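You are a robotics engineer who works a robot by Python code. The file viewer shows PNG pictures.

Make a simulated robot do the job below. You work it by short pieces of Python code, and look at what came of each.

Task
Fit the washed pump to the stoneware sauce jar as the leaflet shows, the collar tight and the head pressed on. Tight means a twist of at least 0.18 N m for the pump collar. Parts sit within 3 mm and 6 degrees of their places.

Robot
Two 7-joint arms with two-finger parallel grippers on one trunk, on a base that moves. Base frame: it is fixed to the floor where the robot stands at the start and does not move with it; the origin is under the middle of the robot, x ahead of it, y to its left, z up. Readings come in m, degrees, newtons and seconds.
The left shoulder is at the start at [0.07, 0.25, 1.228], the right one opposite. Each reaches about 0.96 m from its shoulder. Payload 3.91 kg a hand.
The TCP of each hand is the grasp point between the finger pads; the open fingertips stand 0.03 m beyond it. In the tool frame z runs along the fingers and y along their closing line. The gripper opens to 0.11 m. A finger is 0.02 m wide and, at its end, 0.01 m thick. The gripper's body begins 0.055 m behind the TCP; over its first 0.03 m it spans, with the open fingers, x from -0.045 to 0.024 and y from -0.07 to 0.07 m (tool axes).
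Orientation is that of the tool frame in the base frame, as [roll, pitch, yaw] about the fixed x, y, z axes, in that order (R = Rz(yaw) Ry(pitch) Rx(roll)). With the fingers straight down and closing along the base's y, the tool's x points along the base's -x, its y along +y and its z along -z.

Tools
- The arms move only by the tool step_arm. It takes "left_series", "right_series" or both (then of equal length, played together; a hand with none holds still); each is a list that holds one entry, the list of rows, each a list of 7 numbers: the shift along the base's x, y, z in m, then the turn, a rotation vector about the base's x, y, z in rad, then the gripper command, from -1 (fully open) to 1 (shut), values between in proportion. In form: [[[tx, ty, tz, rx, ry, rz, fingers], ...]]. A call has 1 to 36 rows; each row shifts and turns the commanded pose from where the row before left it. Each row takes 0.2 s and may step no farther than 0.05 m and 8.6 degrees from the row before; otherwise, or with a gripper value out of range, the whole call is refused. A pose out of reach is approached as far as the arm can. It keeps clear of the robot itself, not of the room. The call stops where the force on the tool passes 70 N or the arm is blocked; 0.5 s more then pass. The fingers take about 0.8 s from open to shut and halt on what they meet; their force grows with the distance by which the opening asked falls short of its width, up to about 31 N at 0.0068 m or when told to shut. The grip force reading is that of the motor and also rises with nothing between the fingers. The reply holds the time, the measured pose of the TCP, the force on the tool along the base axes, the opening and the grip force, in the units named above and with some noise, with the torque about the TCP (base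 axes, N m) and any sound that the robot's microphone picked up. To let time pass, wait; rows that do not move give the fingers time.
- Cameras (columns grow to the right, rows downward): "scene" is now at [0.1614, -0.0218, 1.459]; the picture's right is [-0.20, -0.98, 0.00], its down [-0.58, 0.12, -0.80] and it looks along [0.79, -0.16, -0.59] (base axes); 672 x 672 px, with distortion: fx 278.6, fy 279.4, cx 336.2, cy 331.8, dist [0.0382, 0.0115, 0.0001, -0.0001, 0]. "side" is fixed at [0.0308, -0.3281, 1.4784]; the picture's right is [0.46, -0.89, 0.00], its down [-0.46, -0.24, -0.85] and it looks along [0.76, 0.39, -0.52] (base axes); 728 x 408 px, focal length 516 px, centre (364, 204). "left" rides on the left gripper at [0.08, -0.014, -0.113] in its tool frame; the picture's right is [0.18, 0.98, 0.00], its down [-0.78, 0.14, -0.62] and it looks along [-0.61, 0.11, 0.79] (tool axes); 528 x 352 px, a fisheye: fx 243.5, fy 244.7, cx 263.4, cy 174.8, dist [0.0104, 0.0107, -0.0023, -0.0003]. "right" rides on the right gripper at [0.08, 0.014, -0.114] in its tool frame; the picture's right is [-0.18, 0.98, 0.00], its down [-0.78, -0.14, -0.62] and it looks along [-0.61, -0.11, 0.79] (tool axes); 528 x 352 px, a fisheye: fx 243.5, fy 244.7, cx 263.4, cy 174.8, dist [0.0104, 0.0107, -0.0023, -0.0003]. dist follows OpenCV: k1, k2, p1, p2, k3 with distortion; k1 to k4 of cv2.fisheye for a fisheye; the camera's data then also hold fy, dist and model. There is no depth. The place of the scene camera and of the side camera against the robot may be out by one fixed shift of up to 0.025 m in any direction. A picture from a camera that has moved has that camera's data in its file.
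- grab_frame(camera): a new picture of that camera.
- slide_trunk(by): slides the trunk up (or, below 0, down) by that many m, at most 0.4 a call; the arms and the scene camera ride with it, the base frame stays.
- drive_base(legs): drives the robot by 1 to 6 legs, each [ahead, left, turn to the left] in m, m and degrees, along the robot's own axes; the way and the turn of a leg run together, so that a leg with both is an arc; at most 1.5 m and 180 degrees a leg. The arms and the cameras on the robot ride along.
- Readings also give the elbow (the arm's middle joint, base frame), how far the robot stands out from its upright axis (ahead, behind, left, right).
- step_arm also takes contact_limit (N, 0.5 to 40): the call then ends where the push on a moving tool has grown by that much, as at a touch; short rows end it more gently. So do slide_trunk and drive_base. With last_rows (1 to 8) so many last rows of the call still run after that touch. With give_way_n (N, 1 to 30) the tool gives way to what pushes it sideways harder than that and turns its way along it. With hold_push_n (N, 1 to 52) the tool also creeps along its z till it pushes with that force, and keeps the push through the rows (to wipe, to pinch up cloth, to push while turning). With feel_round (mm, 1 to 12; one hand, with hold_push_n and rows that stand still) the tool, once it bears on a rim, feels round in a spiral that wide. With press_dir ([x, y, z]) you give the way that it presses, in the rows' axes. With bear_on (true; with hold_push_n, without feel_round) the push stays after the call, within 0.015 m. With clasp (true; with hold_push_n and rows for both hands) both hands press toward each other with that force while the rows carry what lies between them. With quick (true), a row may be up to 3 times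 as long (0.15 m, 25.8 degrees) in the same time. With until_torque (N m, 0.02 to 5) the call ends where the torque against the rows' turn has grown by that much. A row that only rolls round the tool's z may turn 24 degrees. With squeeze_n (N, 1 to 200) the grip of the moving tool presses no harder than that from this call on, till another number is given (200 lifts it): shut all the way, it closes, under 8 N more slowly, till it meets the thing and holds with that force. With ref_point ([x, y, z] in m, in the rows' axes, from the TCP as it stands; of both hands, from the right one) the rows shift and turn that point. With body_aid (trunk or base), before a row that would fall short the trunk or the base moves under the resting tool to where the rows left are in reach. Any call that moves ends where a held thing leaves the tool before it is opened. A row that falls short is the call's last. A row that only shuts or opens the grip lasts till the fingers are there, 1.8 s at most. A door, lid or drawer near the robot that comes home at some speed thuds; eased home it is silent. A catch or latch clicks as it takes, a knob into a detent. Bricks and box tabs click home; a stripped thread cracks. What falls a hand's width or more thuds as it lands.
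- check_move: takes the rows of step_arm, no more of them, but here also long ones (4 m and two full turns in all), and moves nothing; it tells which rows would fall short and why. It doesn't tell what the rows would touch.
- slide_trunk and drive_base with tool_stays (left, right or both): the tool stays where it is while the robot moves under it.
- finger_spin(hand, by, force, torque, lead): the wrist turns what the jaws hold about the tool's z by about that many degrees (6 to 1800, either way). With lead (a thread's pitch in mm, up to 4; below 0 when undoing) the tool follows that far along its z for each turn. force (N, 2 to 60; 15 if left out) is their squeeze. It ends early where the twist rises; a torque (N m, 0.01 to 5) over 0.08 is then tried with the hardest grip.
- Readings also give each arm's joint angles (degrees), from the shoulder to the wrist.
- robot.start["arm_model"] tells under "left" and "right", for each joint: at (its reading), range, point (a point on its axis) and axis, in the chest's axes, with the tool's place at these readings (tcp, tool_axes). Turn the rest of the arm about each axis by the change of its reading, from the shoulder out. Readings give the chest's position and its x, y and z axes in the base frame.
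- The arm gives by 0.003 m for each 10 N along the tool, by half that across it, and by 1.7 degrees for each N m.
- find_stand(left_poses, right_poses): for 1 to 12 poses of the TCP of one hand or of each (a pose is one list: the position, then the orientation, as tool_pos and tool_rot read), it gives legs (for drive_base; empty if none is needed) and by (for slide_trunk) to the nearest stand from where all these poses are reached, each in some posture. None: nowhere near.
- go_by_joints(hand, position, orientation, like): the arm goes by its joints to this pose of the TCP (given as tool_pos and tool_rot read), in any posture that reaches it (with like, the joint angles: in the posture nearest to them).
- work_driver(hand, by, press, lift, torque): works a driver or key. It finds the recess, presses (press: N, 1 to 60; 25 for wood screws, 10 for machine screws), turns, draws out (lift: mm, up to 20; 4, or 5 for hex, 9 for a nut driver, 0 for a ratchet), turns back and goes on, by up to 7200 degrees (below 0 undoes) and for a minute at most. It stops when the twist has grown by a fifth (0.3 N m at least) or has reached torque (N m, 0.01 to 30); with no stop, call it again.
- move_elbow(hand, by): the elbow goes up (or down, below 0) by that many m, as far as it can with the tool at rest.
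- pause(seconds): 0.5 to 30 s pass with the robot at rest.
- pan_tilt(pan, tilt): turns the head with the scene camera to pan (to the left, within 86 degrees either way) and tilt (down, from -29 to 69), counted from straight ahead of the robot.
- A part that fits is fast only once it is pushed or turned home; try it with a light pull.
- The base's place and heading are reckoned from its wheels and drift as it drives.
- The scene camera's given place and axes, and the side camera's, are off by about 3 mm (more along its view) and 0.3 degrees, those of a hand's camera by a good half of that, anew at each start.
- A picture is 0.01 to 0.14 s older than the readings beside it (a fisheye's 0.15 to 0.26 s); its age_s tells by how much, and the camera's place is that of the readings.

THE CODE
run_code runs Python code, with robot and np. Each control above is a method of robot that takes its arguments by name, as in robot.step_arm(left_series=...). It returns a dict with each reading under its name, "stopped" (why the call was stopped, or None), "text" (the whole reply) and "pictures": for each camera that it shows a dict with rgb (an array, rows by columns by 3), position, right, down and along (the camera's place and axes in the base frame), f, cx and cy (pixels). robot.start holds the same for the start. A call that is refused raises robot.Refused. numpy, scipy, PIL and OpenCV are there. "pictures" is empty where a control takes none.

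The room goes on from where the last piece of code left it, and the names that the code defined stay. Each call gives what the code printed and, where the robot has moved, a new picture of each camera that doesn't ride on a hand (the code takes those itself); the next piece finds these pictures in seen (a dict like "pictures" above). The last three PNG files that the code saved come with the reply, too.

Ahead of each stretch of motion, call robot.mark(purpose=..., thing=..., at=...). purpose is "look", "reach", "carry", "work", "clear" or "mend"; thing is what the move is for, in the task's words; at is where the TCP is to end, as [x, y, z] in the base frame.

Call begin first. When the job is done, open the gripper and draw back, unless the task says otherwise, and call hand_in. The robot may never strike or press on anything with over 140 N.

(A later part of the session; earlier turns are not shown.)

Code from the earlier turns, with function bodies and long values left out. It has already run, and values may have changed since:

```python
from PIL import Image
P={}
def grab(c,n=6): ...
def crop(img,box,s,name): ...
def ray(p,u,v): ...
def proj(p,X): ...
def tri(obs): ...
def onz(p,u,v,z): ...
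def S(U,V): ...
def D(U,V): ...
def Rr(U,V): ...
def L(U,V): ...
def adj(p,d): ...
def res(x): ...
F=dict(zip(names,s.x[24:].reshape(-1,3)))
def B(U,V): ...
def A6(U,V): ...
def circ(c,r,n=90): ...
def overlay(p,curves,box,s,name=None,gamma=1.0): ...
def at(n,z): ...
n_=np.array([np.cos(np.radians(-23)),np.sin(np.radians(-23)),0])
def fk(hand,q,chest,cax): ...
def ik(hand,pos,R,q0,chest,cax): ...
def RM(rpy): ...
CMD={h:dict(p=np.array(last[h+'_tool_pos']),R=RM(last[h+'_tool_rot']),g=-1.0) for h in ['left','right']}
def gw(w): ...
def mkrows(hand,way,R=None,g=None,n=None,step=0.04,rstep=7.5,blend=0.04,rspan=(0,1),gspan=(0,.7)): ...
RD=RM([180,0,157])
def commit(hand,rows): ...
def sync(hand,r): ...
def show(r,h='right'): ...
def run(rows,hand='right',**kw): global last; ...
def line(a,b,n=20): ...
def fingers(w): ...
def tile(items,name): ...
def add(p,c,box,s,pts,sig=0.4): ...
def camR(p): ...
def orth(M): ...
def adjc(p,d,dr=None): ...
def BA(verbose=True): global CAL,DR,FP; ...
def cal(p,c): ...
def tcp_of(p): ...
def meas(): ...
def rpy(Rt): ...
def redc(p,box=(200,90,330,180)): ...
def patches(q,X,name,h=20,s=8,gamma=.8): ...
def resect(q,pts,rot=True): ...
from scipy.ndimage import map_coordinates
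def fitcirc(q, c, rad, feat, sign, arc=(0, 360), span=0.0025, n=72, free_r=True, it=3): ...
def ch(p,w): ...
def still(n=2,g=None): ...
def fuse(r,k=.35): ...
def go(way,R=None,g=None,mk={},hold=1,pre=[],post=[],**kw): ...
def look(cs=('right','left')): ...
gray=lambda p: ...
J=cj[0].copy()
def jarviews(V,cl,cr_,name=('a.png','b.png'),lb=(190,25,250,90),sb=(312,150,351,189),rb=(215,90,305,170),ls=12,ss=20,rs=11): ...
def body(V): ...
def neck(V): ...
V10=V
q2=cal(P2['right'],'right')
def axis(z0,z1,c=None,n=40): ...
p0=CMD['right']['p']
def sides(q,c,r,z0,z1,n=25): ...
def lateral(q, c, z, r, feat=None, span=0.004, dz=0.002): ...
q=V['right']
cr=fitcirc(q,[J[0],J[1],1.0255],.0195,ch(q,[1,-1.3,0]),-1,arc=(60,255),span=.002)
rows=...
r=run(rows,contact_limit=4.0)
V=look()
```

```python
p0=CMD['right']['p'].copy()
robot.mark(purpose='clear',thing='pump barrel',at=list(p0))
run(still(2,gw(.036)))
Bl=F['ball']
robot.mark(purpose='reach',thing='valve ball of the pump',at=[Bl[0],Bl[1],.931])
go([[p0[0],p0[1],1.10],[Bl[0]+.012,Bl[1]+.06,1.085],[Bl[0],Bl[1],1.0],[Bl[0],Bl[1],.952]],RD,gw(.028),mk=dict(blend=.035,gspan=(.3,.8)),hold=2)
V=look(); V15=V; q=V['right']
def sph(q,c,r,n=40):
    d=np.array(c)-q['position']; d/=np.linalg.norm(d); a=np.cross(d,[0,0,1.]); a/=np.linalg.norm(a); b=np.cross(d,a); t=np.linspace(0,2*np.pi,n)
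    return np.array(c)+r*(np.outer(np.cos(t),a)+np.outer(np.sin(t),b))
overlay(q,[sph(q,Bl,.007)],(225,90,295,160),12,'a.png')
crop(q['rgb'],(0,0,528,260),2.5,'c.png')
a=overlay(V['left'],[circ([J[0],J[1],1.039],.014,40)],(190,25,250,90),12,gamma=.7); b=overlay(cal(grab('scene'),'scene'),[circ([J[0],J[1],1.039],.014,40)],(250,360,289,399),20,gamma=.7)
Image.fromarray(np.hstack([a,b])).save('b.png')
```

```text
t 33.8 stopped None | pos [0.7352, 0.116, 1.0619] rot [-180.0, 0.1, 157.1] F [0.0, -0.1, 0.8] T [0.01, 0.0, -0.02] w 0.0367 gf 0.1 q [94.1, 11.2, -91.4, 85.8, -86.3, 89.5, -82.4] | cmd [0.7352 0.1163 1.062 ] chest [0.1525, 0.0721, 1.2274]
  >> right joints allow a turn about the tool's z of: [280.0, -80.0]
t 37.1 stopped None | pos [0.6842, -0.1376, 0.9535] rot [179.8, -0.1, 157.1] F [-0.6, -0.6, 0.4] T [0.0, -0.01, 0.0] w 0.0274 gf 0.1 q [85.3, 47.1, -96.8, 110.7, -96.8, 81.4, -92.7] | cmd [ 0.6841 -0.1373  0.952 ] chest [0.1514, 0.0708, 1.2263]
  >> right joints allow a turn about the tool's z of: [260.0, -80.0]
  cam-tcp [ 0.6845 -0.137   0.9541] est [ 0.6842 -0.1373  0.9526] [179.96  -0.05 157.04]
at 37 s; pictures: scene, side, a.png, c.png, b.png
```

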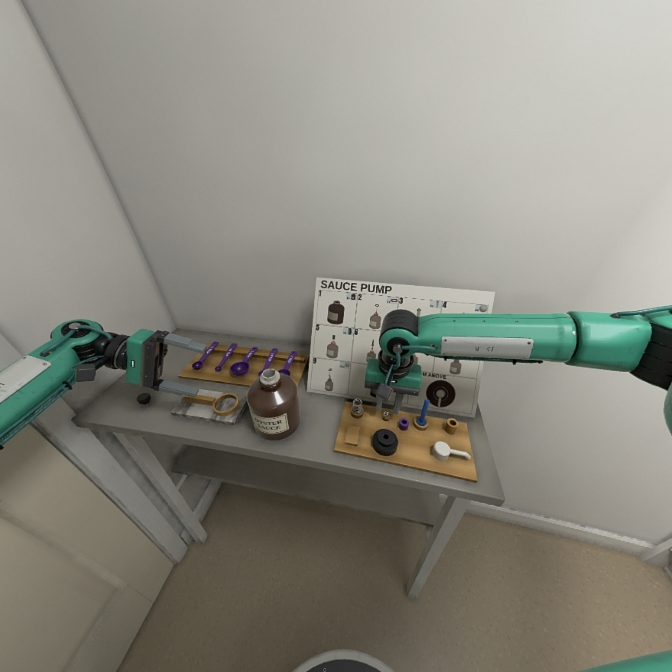

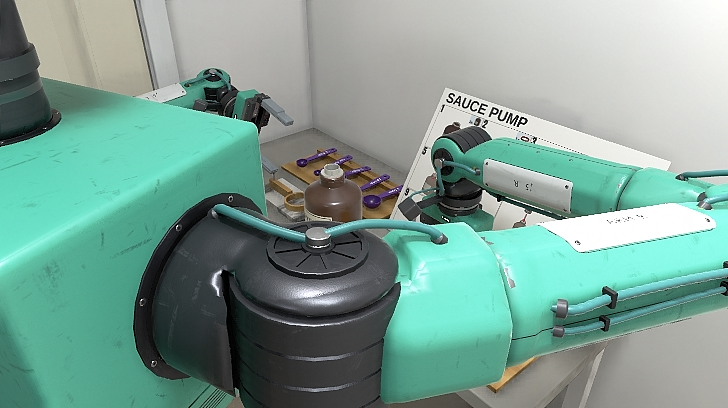

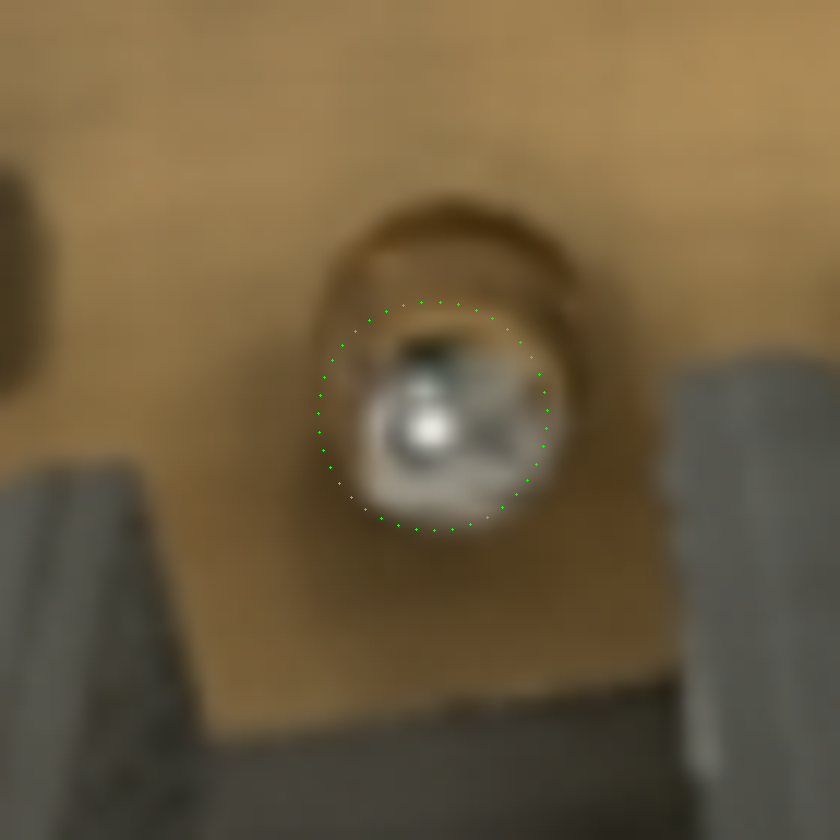

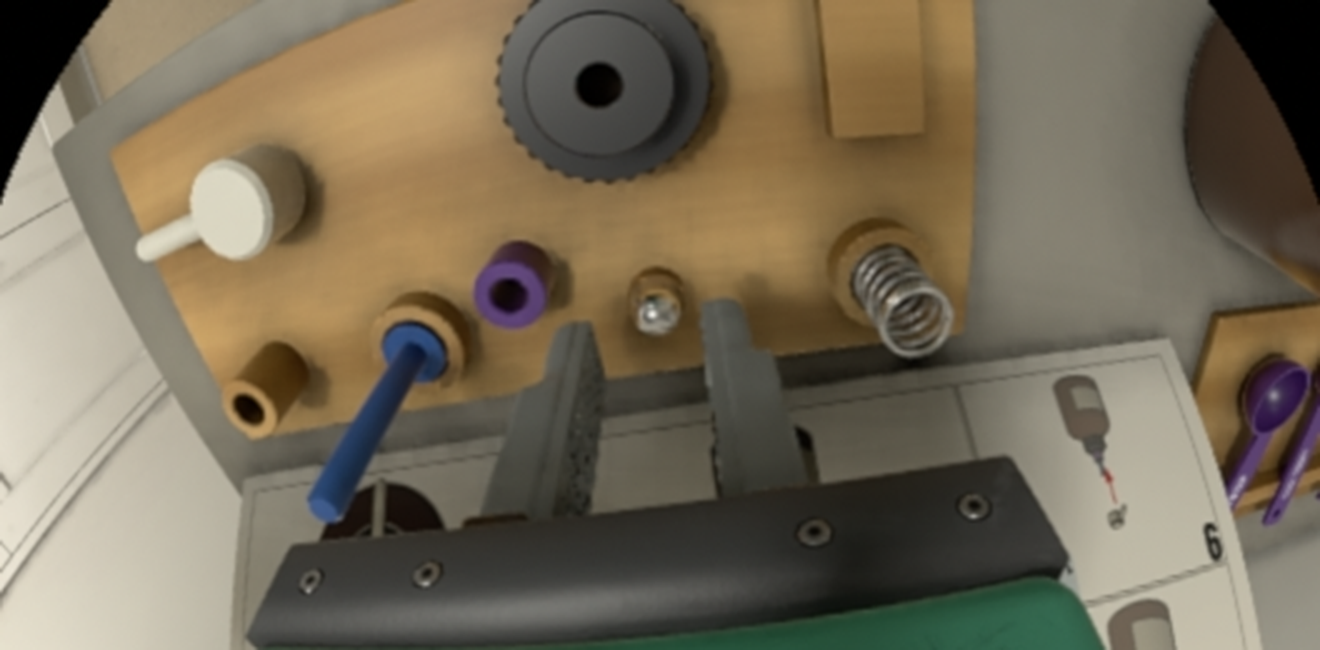

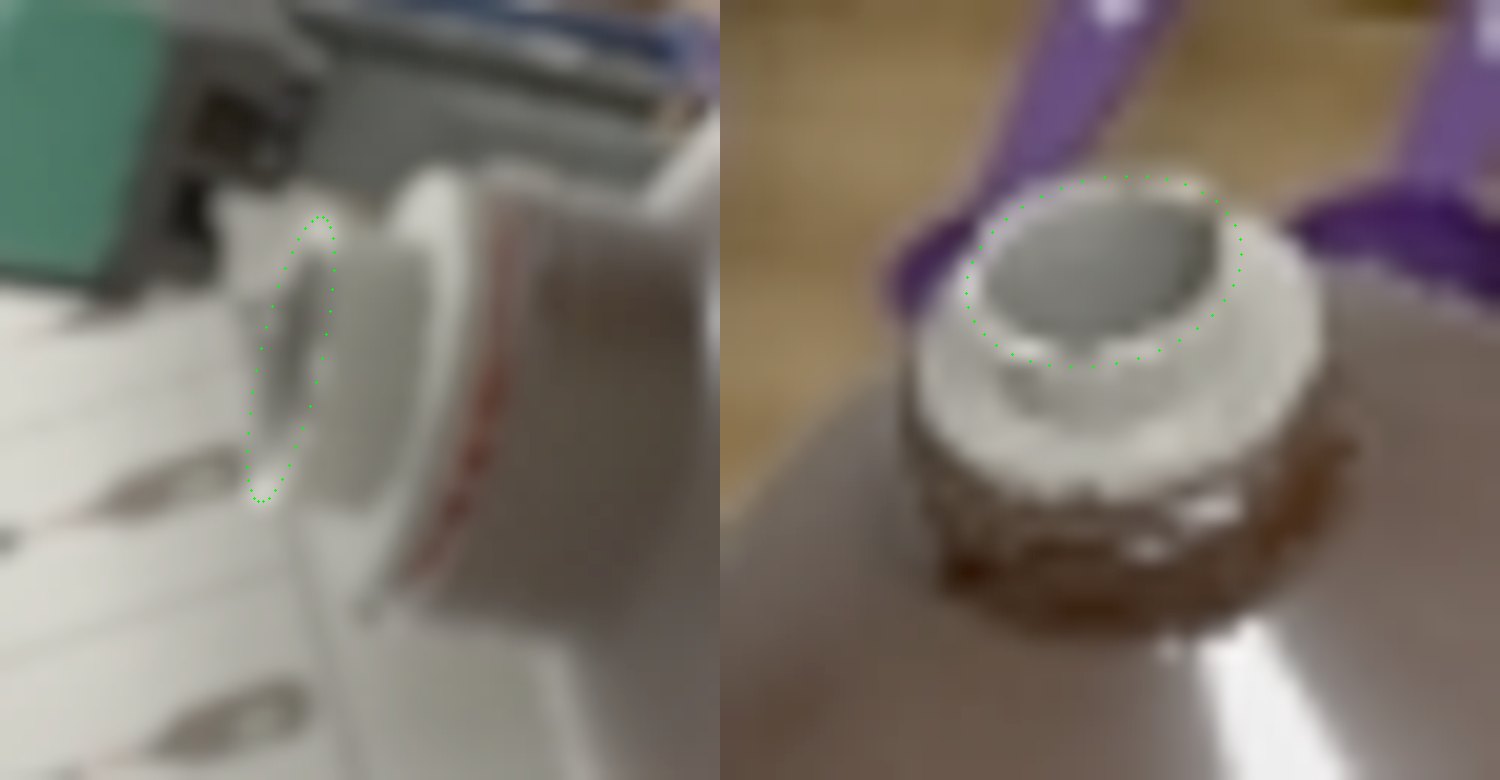

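```python
pts={'head':(229,211),'collar':(599,85),'sleeve':(510,294),'b_nr':(110,152),'b_fl':(964,332),'stem':(324,508)}
d,f=resect(q,[(F[k],np.array(u)/2.5-.5) for k,u in pts.items()]); print(d,f.round(1))
qc=adj(q,d); V15['qc']=qc; tc=V['t']+d[:3]
uvb=(225+448/12-.5,90+420/12-.5)
q10=V10['right']; d10,_=resect(q10,[(F[k],np.array(u)/2.5-.5) for k,u in {'head':(698,52),'collar':(967,33),'sleeve':(880,147),'b_fr':(589,261),'b_fl':(1106,213),'barrel':(657,320)}.items()]); q10c=adj(q10,d10)
s0=cal(P['side'],'side'); l0=adjc(P['left'],CAL['left'],DR)
for z in (.902,.903,.904): print(onz(qc,*uvb,z))
print('cup near edge',onz(qc,225+450/12-.5,90+200/12-.5,.8878)+.0087*n_)
Bl=onz(qc,*uvb,.903)
ims=[]
for qq,h,s_ in [(qc,20,12),(q10c,12,20),(s0,12,20)]:
    u,v=proj(qq,Bl-[0,0,.005])[0].round().astype(int)
    ims.append(overlay(qq,[sph(qq,Bl,.007,24),circ([Bl[0],Bl[1],.8878],.0087,24),circ([Bl[0],Bl[1],.8978],.0087,24)],(u-h,v-h,u+h,v+h),s_,gamma=.8))
Image.fromarray(np.hstack(ims)).save('a.png')
print('spring top',tri([(qc,918/2.5-.5,323/2.5-.5),(q2,150+748/6-.5,45+848/6-.5),(q10c,1104/2.5-.5,186/2.5-.5)]))
```

```text
[-0.0006 -0.0016 -0.0004 -0.0004  0.0008  0.001 ] [-2.2 -0.2 -0.7 -1.1 -1.3  1.3  0.2  0.3  0.1 -1.3  3.5  0.2 -0.5  1.
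  1.2]
[ 0.685  -0.1388  0.902 ]
[ 0.6846 -0.1385  0.903 ]
[ 0.6842 -0.1382  0.904 ]
cup near edge [ 0.6856 -0.1373  0.8878]
spring top (array([ 0.7126, -0.0739,  0.9288]), [0.0001, 0.0, 0.0001])
at 37 s; pictures: a.png
```

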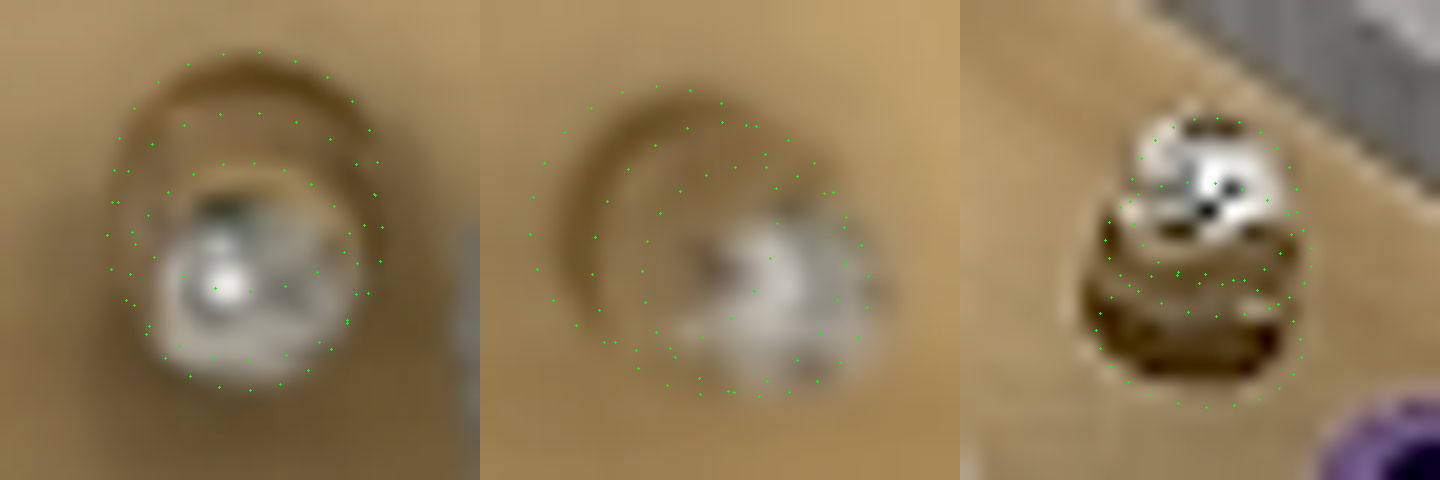

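```python
tg=np.array([.6847,-.1382,.9292])-d[:3]
go([tg],RD,mk=dict(step=.012),hold=1,post=still(3,1.0),squeeze_n=9)
V=look(); V16=V; q=V['right']
overlay(q,[sph(q,V['t']+V['R']@[0,0,.0265],.007)],(225,100,295,170),10,'a.png',gamma=.8);
```

```text
t 39.6 stopped None | pos [0.6882, -0.1376, 0.9298] rot [179.9, 0.0, 157.2] F [0.4, 0.0, 1.1] T [0.01, 0.04, 0.02] w 0.0129 gf 7.4 q [83.3, 46.5, -97.6, 109.4, -98.9, 79.7, -93.0] | cmd [ 0.6853 -0.1366  0.9296] chest [0.1512, 0.0709, 1.2263]
  >> right joints allow a turn about the tool's z of: [270.0, -80.0]
  cam-tcp [ 0.6854 -0.1389  0.9305] est [ 0.6858 -0.1372  0.9298] [180.     0.01 157.07]
at 40 s; pictures: scene, side, a.png
```

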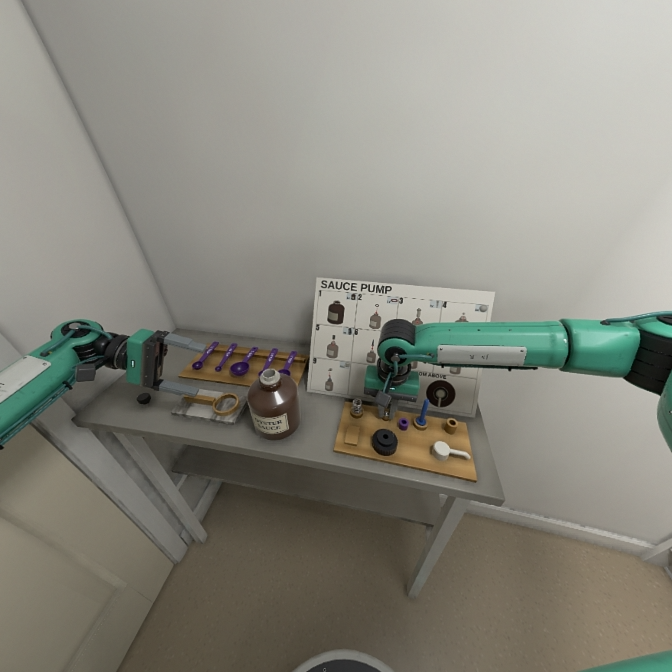

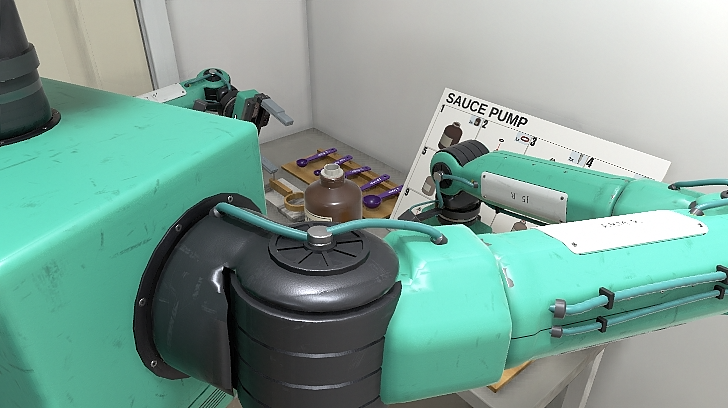

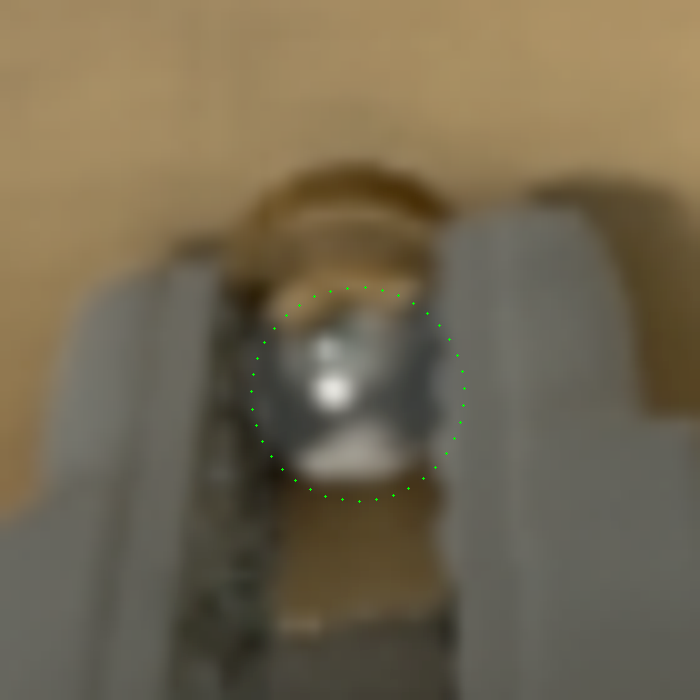

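```python
def holepos(q,k,r):
    return fitcirc(q,F[k],r,gray(q),1,span=.003)[0]
def locate(V,ks):
    q=V['right']; pts=[]
    for k in ks:
        if k=='collar': c=holepos(q,k,.0052)
        elif k=='sleeve': c=fitcirc(q,F[k],.0052,ch(q,[0,0,1]),1,span=.003)[0]
        elif k=='head': c=fitcirc(q,F[k],.016,ch(q,[0,0,1]),-1,span=.003)[0]
        pts.append((F[k],proj(q,c)[0])); print(k,((c-F[k])*1000).round(1))
    d,f=resect(q,pts); print('d',d[:3],f.round(1),'tcp',V['t']+d[:3]); return d
locate(V15,['collar','sleeve','head']); locate(V16,['collar','sleeve','head']);
```

```text
collar [1.1 1.5 0. ]
sleeve [0.8 1.3 0. ]
head [1.  1.8 0. ]
d [-0.001  -0.0014  0.0003] [-0.4 -0.1  0.7 -0.3 -0.2  0.4 -0.   0.   0.2] tcp [ 0.6832 -0.1387  0.953 ]
collar [0.1 1.  0. ]
sleeve [-0.1  1.2  0. ]
head [0.5 2.  0. ]
d [-0.0001 -0.0008  0.001 ] [-0.3  0.1  0.6 -0.4 -0.3  0.3 -0.   0.1  0.1] tcp [ 0.6857 -0.138   0.9308]
at 40 s; pictures: none, as the robot has not moved
```

```python
p0=CMD['right']['p'].copy(); tg=np.array([J[0],J[1],1.072])-RD@[.0012,-.0003,0]
robot.mark(purpose='carry',thing='valve ball of the pump',at=list(tg))
go([[p0[0],p0[1],1.0],[p0[0]+.02,p0[1]+.10,1.10],[tg[0],tg[1],1.10],tg],RD,mk=dict(blend=.04),hold=2)
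V=look(); V17=V
jarviews(V,[axis(1.02,1.06,n=15)],[circ([J[0],J[1],1.039],.0123,40)],lb=(180,25,240,90),sb=(312,143,351,182))
```

```text
t 43.5 stopped None | pos [0.7368, 0.1151, 1.0721] rot [-179.8, 0.0, 156.6] F [-0.4, -1.4, -0.6] T [0.03, 0.01, 0.0] w 0.0129 gf 8.0 q [94.6, 11.0, -90.7, 85.4, -85.7, 90.7, -82.2] | cmd [0.7359 0.1158 1.072 ] chest [0.1524, 0.0718, 1.2276]
  >> right joints allow a turn about the tool's z of: [280.0, -80.0]
  cam-tcp [0.7358 0.1168 1.0724] est [0.7361 0.1159 1.0721] [-179.94   -0.02  156.86]
at 44 s; pictures: scene, side, b.png, a.png
```

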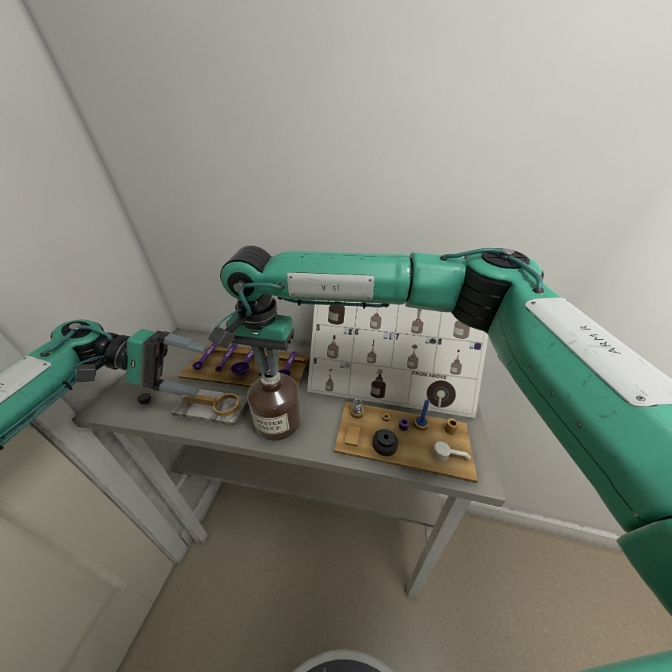

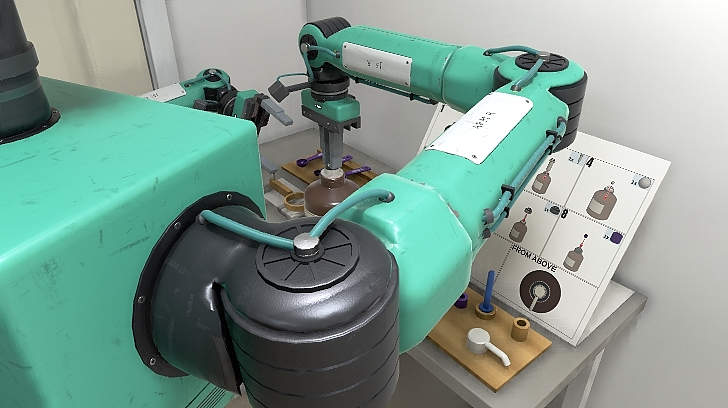

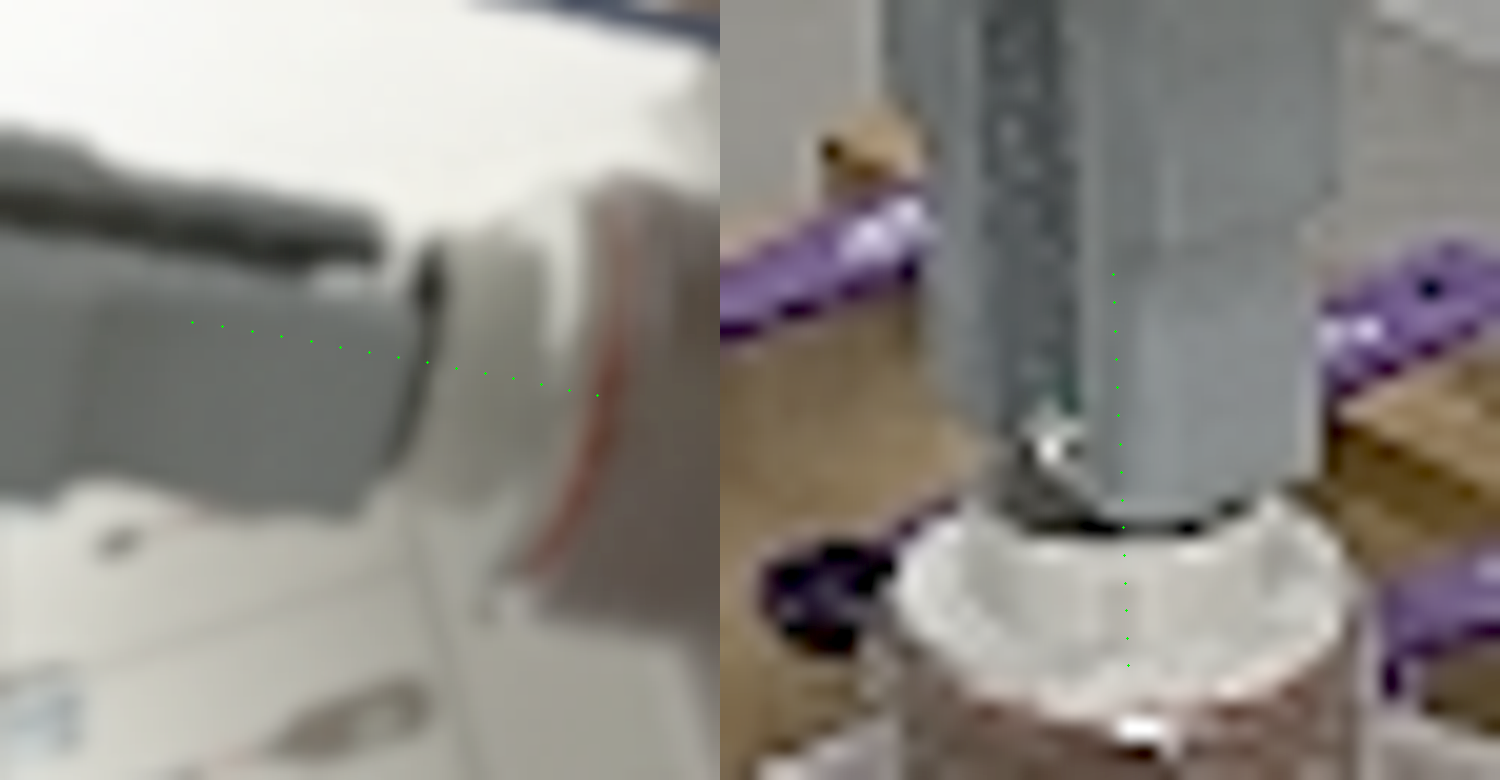

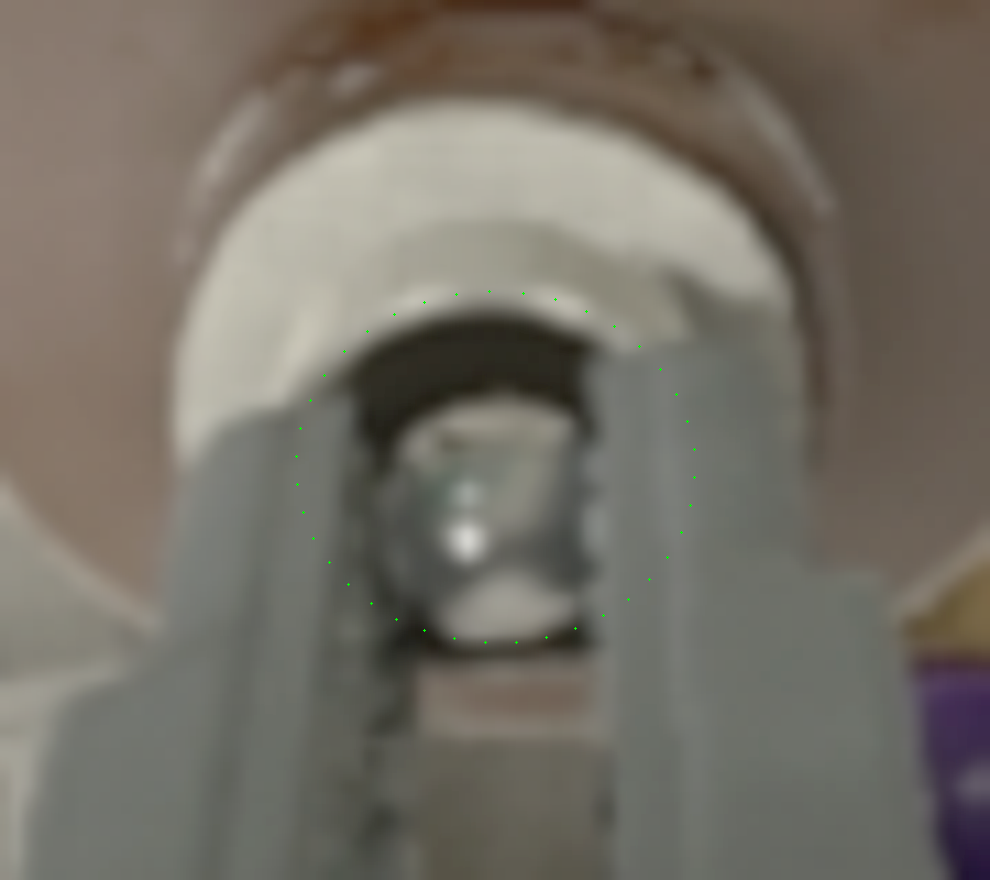

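```python
robot.mark(purpose='clear',thing='valve ball of the pump',at=list(CMD['right']['p']))
run(still(1,gw(.018))+still(3,gw(.030)))
V=look(); V18=V; q=V['right']
cb=fitcirc(q,[J[0],J[1],1.039],.0123,gray(q),1,span=.002); print(cb)
overlay(q,[circ(cb[0],cb[1],40)],(180,30,340,190),5,'a.png',gamma=.7);
```

```text
t 44.9 stopped None | pos [0.7364, 0.1155, 1.0721] rot [-179.5, 0.0, 156.6] F [-0.4, 0.0, 0.3] T [0.0, -0.01, 0.01] w 0.0302 gf 0.0 q [94.6, 10.9, -90.7, 85.3, -85.6, 90.8, -82.2] | cmd [0.7361 0.1159 1.0721] chest [0.1524, 0.0718, 1.2276]
  >> right joints allow a turn about the tool's z of: [280.0, -80.0]
(array([0.7352, 0.1152, 1.039 ]), np.float64(0.01231), 0.00023)
at 45 s; pictures: scene, side, a.png
```

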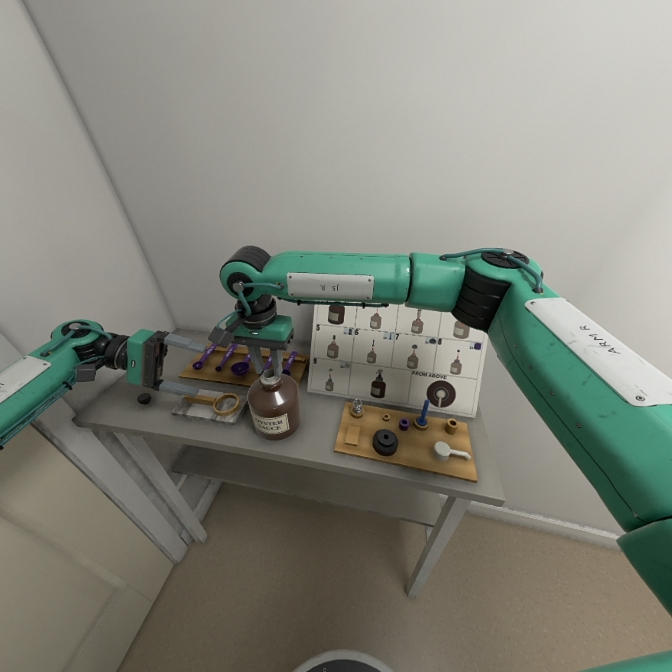

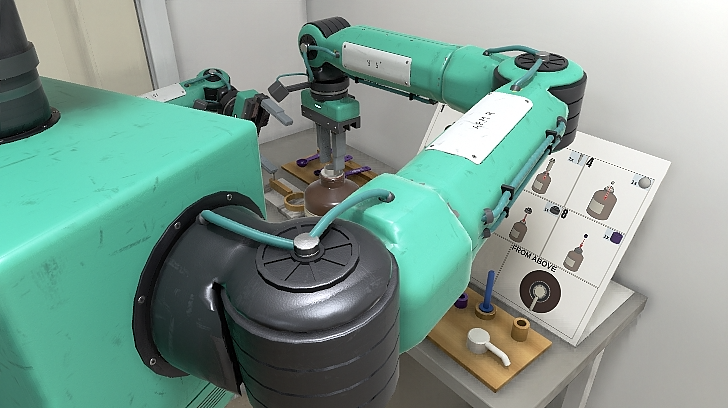

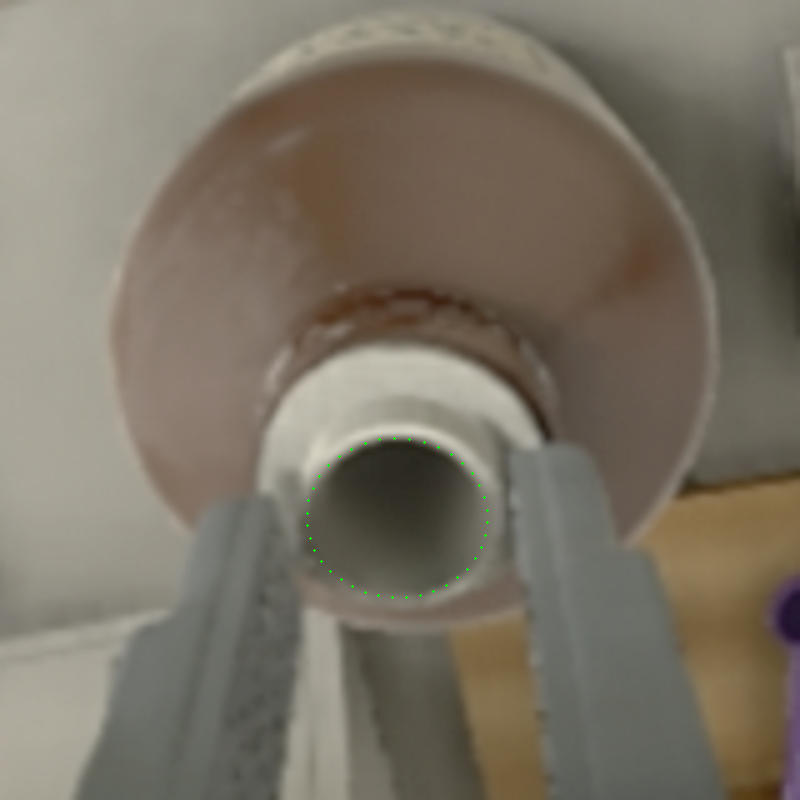

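```python
Sp=np.array([.7126,-.0739,.9288]); F['spring']=Sp
p0=CMD['right']['p'].copy()
robot.mark(purpose='reach',thing='pump spring',at=[Sp[0],Sp[1],.949])
go([[p0[0],p0[1],1.092],[Sp[0]+.008,Sp[1]+.06,1.075],[Sp[0],Sp[1]+.001,1.01],[Sp[0],Sp[1]+.001,.970]],RD,gw(.034),mk=dict(blend=.035,gspan=(.3,.8)),hold=2)
V=look(); V19=V; q=V['right']
d=locate(V,['collar','sleeve','head'])
overlay(q,[circ(Sp-d[:3],.0085,30),circ([Sp[0]-d[0],Sp[1]-d[1],.8878],.0148,30)],(225,80,295,160),11,'a.png');
```

```text
t 47.4 stopped None | pos [0.7132, -0.0733, 0.9698] rot [-179.9, 0.0, 156.6] F [-0.3, -0.3, 0.2] T [-0.02, -0.01, 0.01] w 0.0327 gf 0.1 q [87.1, 37.2, -95.9, 104.2, -94.4, 83.2, -89.1] | cmd [ 0.7126 -0.0729  0.97  ] chest [0.1515, 0.0693, 1.2273]
  >> right joints allow a turn about the tool's z of: [260.0, -80.0]
  cam-tcp [ 0.7112 -0.0731  0.9707] est [ 0.7125 -0.073   0.9701] [-179.95   -0.02  156.88]
collar [2.  1.8 0. ]
sleeve [2.  2.3 0. ]
head [3.  2.9 0. ]
d [-0.0019 -0.0008  0.0018] [ 0.6  0.6 -0.3 -0.3 -0.5 -0.4 -0.   0.  -0.2] tcp [ 0.7105 -0.0738  0.9719]
at 47 s; pictures: scene, side, a.png
```

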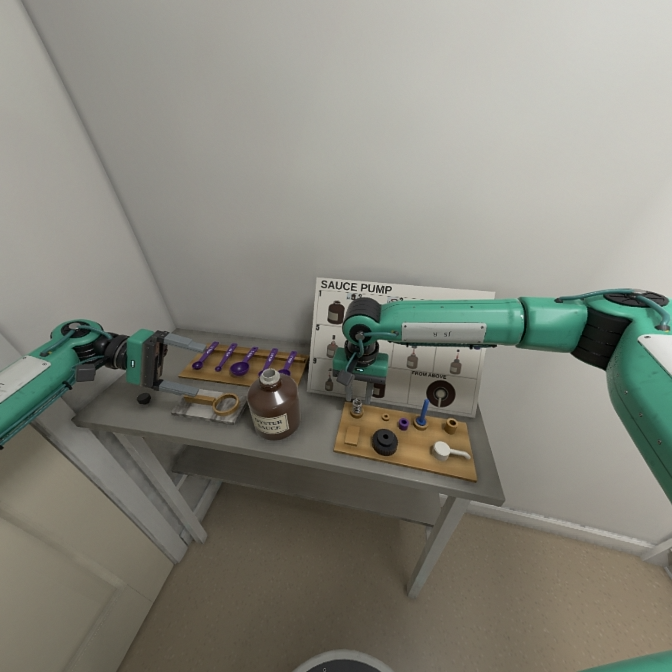

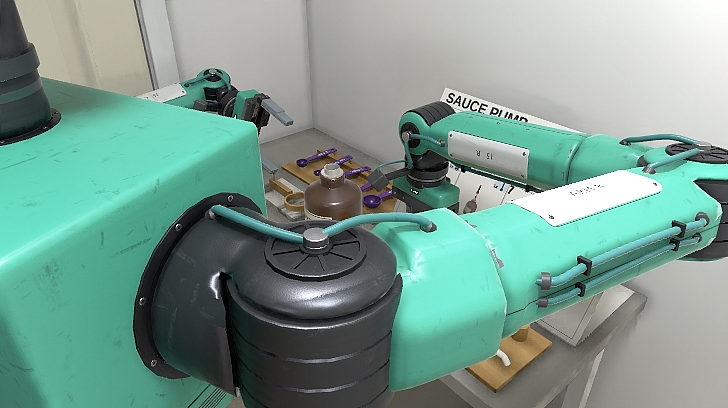

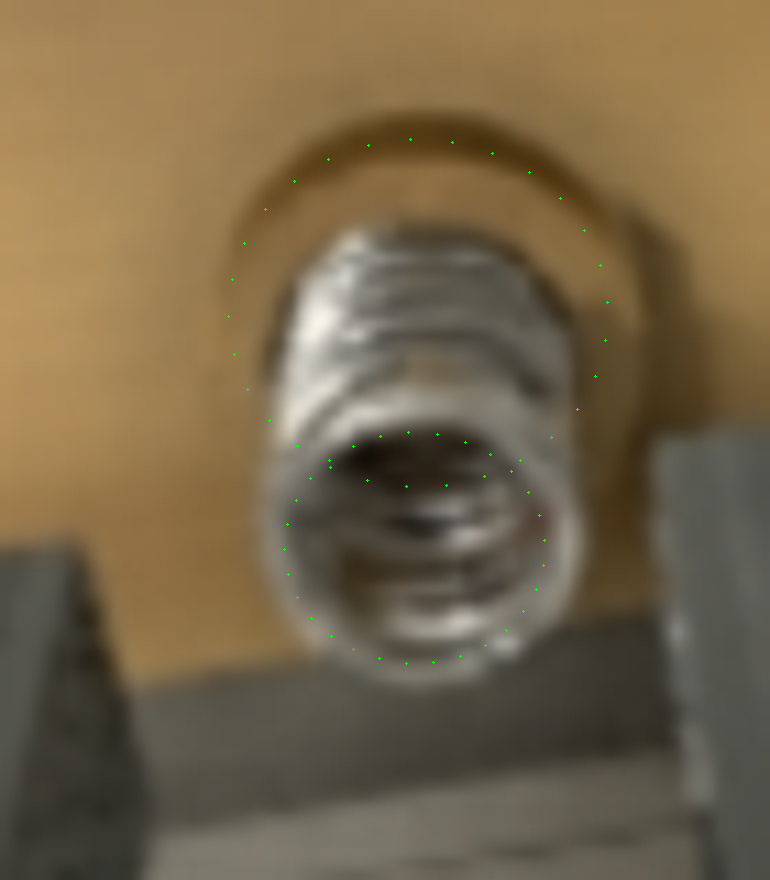

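```python
c=onz(q,225+424/11-.5,80+545/11-.5,.9276); print(c)
go([[c[0],c[1],.9475]],RD,mk=dict(step=.012),hold=1,post=still(3,1.0),squeeze_n=9)
V=look(); V20=V; q=V['right']
d=locate(V,['collar','sleeve','head'])
overlay(q,[circ(V['t']+V['R']@[0,0,.02],.0095,30)],(225,90,295,170),10,'a.png');
```

```text
[ 0.7143 -0.0721  0.9276]
t 49.8 stopped None | pos [0.7145, -0.0718, 0.9472] rot [180.0, 0.0, 157.2] F [-0.2, 0.4, -0.3] T [-0.02, -0.01, 0.0] w 0.0205 gf 8.5 q [85.1, 36.7, -96.8, 103.1, -96.3, 81.4, -89.9] | cmd [ 0.7143 -0.0721  0.9475] chest [0.1516, 0.0693, 1.2273]
  >> right joints allow a turn about the tool's z of: [260.0, -80.0]
  cam-tcp [ 0.7142 -0.0719  0.948 ] est [ 0.7143 -0.072   0.9475] [180.    -0.01 157.07]
collar [1.  1.6 0. ]
sleeve [1.1 1.7 0. ]
head [1.4 2.4 0. ]
d [-0.001  -0.0012  0.0007] [ 0.2  0.2  0.  -0.5 -0.3  0.3 -0.1  0.1  0. ] tcp [ 0.7134 -0.0732  0.9482]
at 50 s; pictures: scene, side, a.png
```

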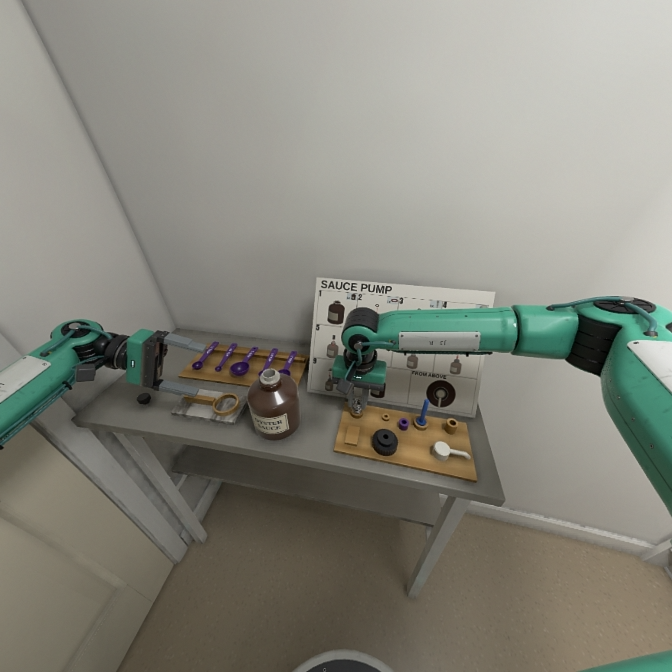

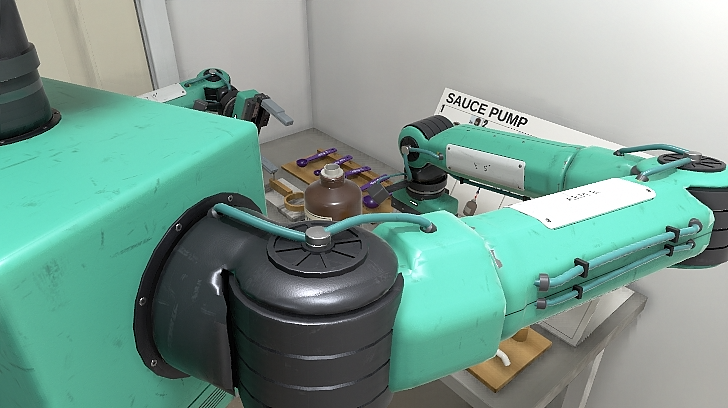

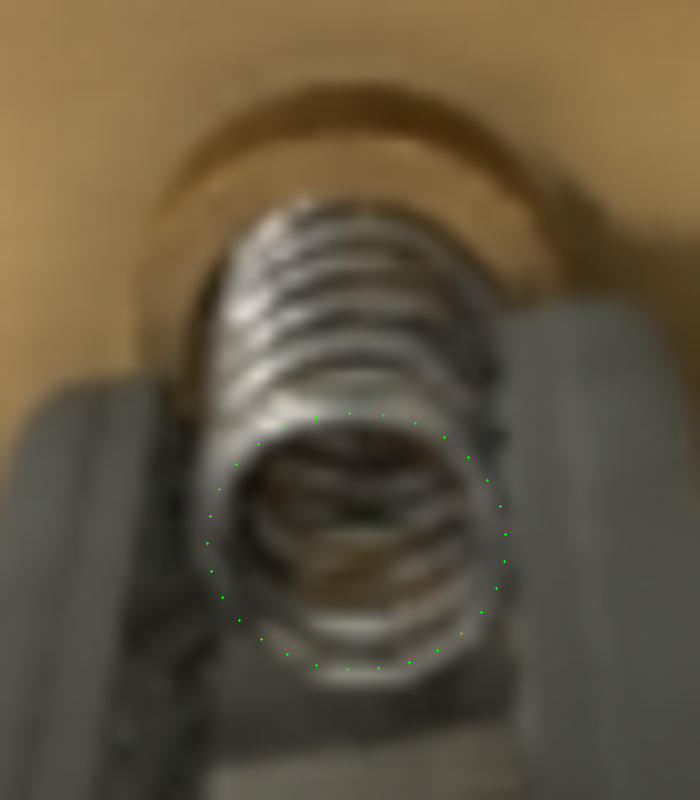

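```python
p0=CMD['right']['p'].copy(); tg=np.array([J[0]+.0005,J[1],1.106])
robot.mark(purpose='carry',thing='pump spring',at=[J[0],J[1],1.071])
go([[p0[0],p0[1],1.06],[p0[0]+.008,p0[1]+.07,1.13],[tg[0],tg[1],1.13],tg],RD,mk=dict(blend=.04),hold=2)
V=look(); V21=V; q=V['right']
def flange(V,arc=[(95,220)]):
    q=V['right']; c=fitcirc(q,[J[0],J[1],1.028],.0205,ch(q,[0,1,0]),-1,arc=arc,span=.003); print('flange',c,'in tool',V['R'].T@(c[0]-V['t'])); return c
flange(V18,[(70,245)]); flange(V,[(70,245)])
jarviews(V,sides(V['left'],J,.0105,1.04,1.08,12)+sides(V['left'],J,.0142,1.03,1.04,4),[circ([J[0],J[1],1.039],.0123,40)],lb=(170,25,230,90),sb=(312,133,351,182),rb=(215,70,305,170),rs=9,ss=16)
print([lateral(V['left'],J,z,.0105,dz=.004) for z in (1.052,1.058,1.066)],lateral(V['left'],J,1.035,.0142,dz=.002))
print([lateral(V['side'],J,z,.0105,dz=.004) for z in (1.052,1.058)],lateral(V['side'],J,1.038,.0142,dz=.001))
```

```text
t 52.7 stopped None | pos [0.7339, 0.1177, 1.1068] rot [-179.9, 0.1, 157.2] F [0.0, -0.1, 0.0] T [-0.03, 0.04, 0.01] w 0.0205 gf 8.3 q [97.6, 10.9, -89.7, 85.1, -83.0, 92.3, -82.7] | cmd [0.7352 0.116  1.106 ] chest [0.1517, 0.0711, 1.2291]
  >> right joints allow a turn about the tool's z of: [260.0, -80.0]
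  cam-tcp [0.7326 0.118  1.1076] est [0.7345 0.1166 1.1064] [-179.96    0.03  157.07]
flange (array([0.7352, 0.1158, 1.028 ]), np.float64(0.02064), 0.0002) in tool [ 0.0007 -0.0004  0.0441]
flange (array([0.7355, 0.1161, 1.028 ]), np.float64(0.02067), 9e-05) in tool [-0.0011 -0.0001  0.0784]
[(np.float64(0.79), np.float64(24.0), array([ 1., -0.])), (np.float64(1.39), np.float64(24.5), array([ 1., -0.])), (np.float64(-1.59), np.float64(19.3), array([ 1., -0.]))] (np.float64(-0.68), np.float64(25.4), array([ 1., -0.]))
[(np.float64(1.65), np.float64(20.0), array([-0.52,  0.85])), (np.float64(2.9), np.float64(21.4), array([-0.52,  0.85]))] (np.float64(-1.7), np.float64(25.6), array([-0.52,  0.85]))
at 53 s; pictures: scene, side, b.png, a.png
```

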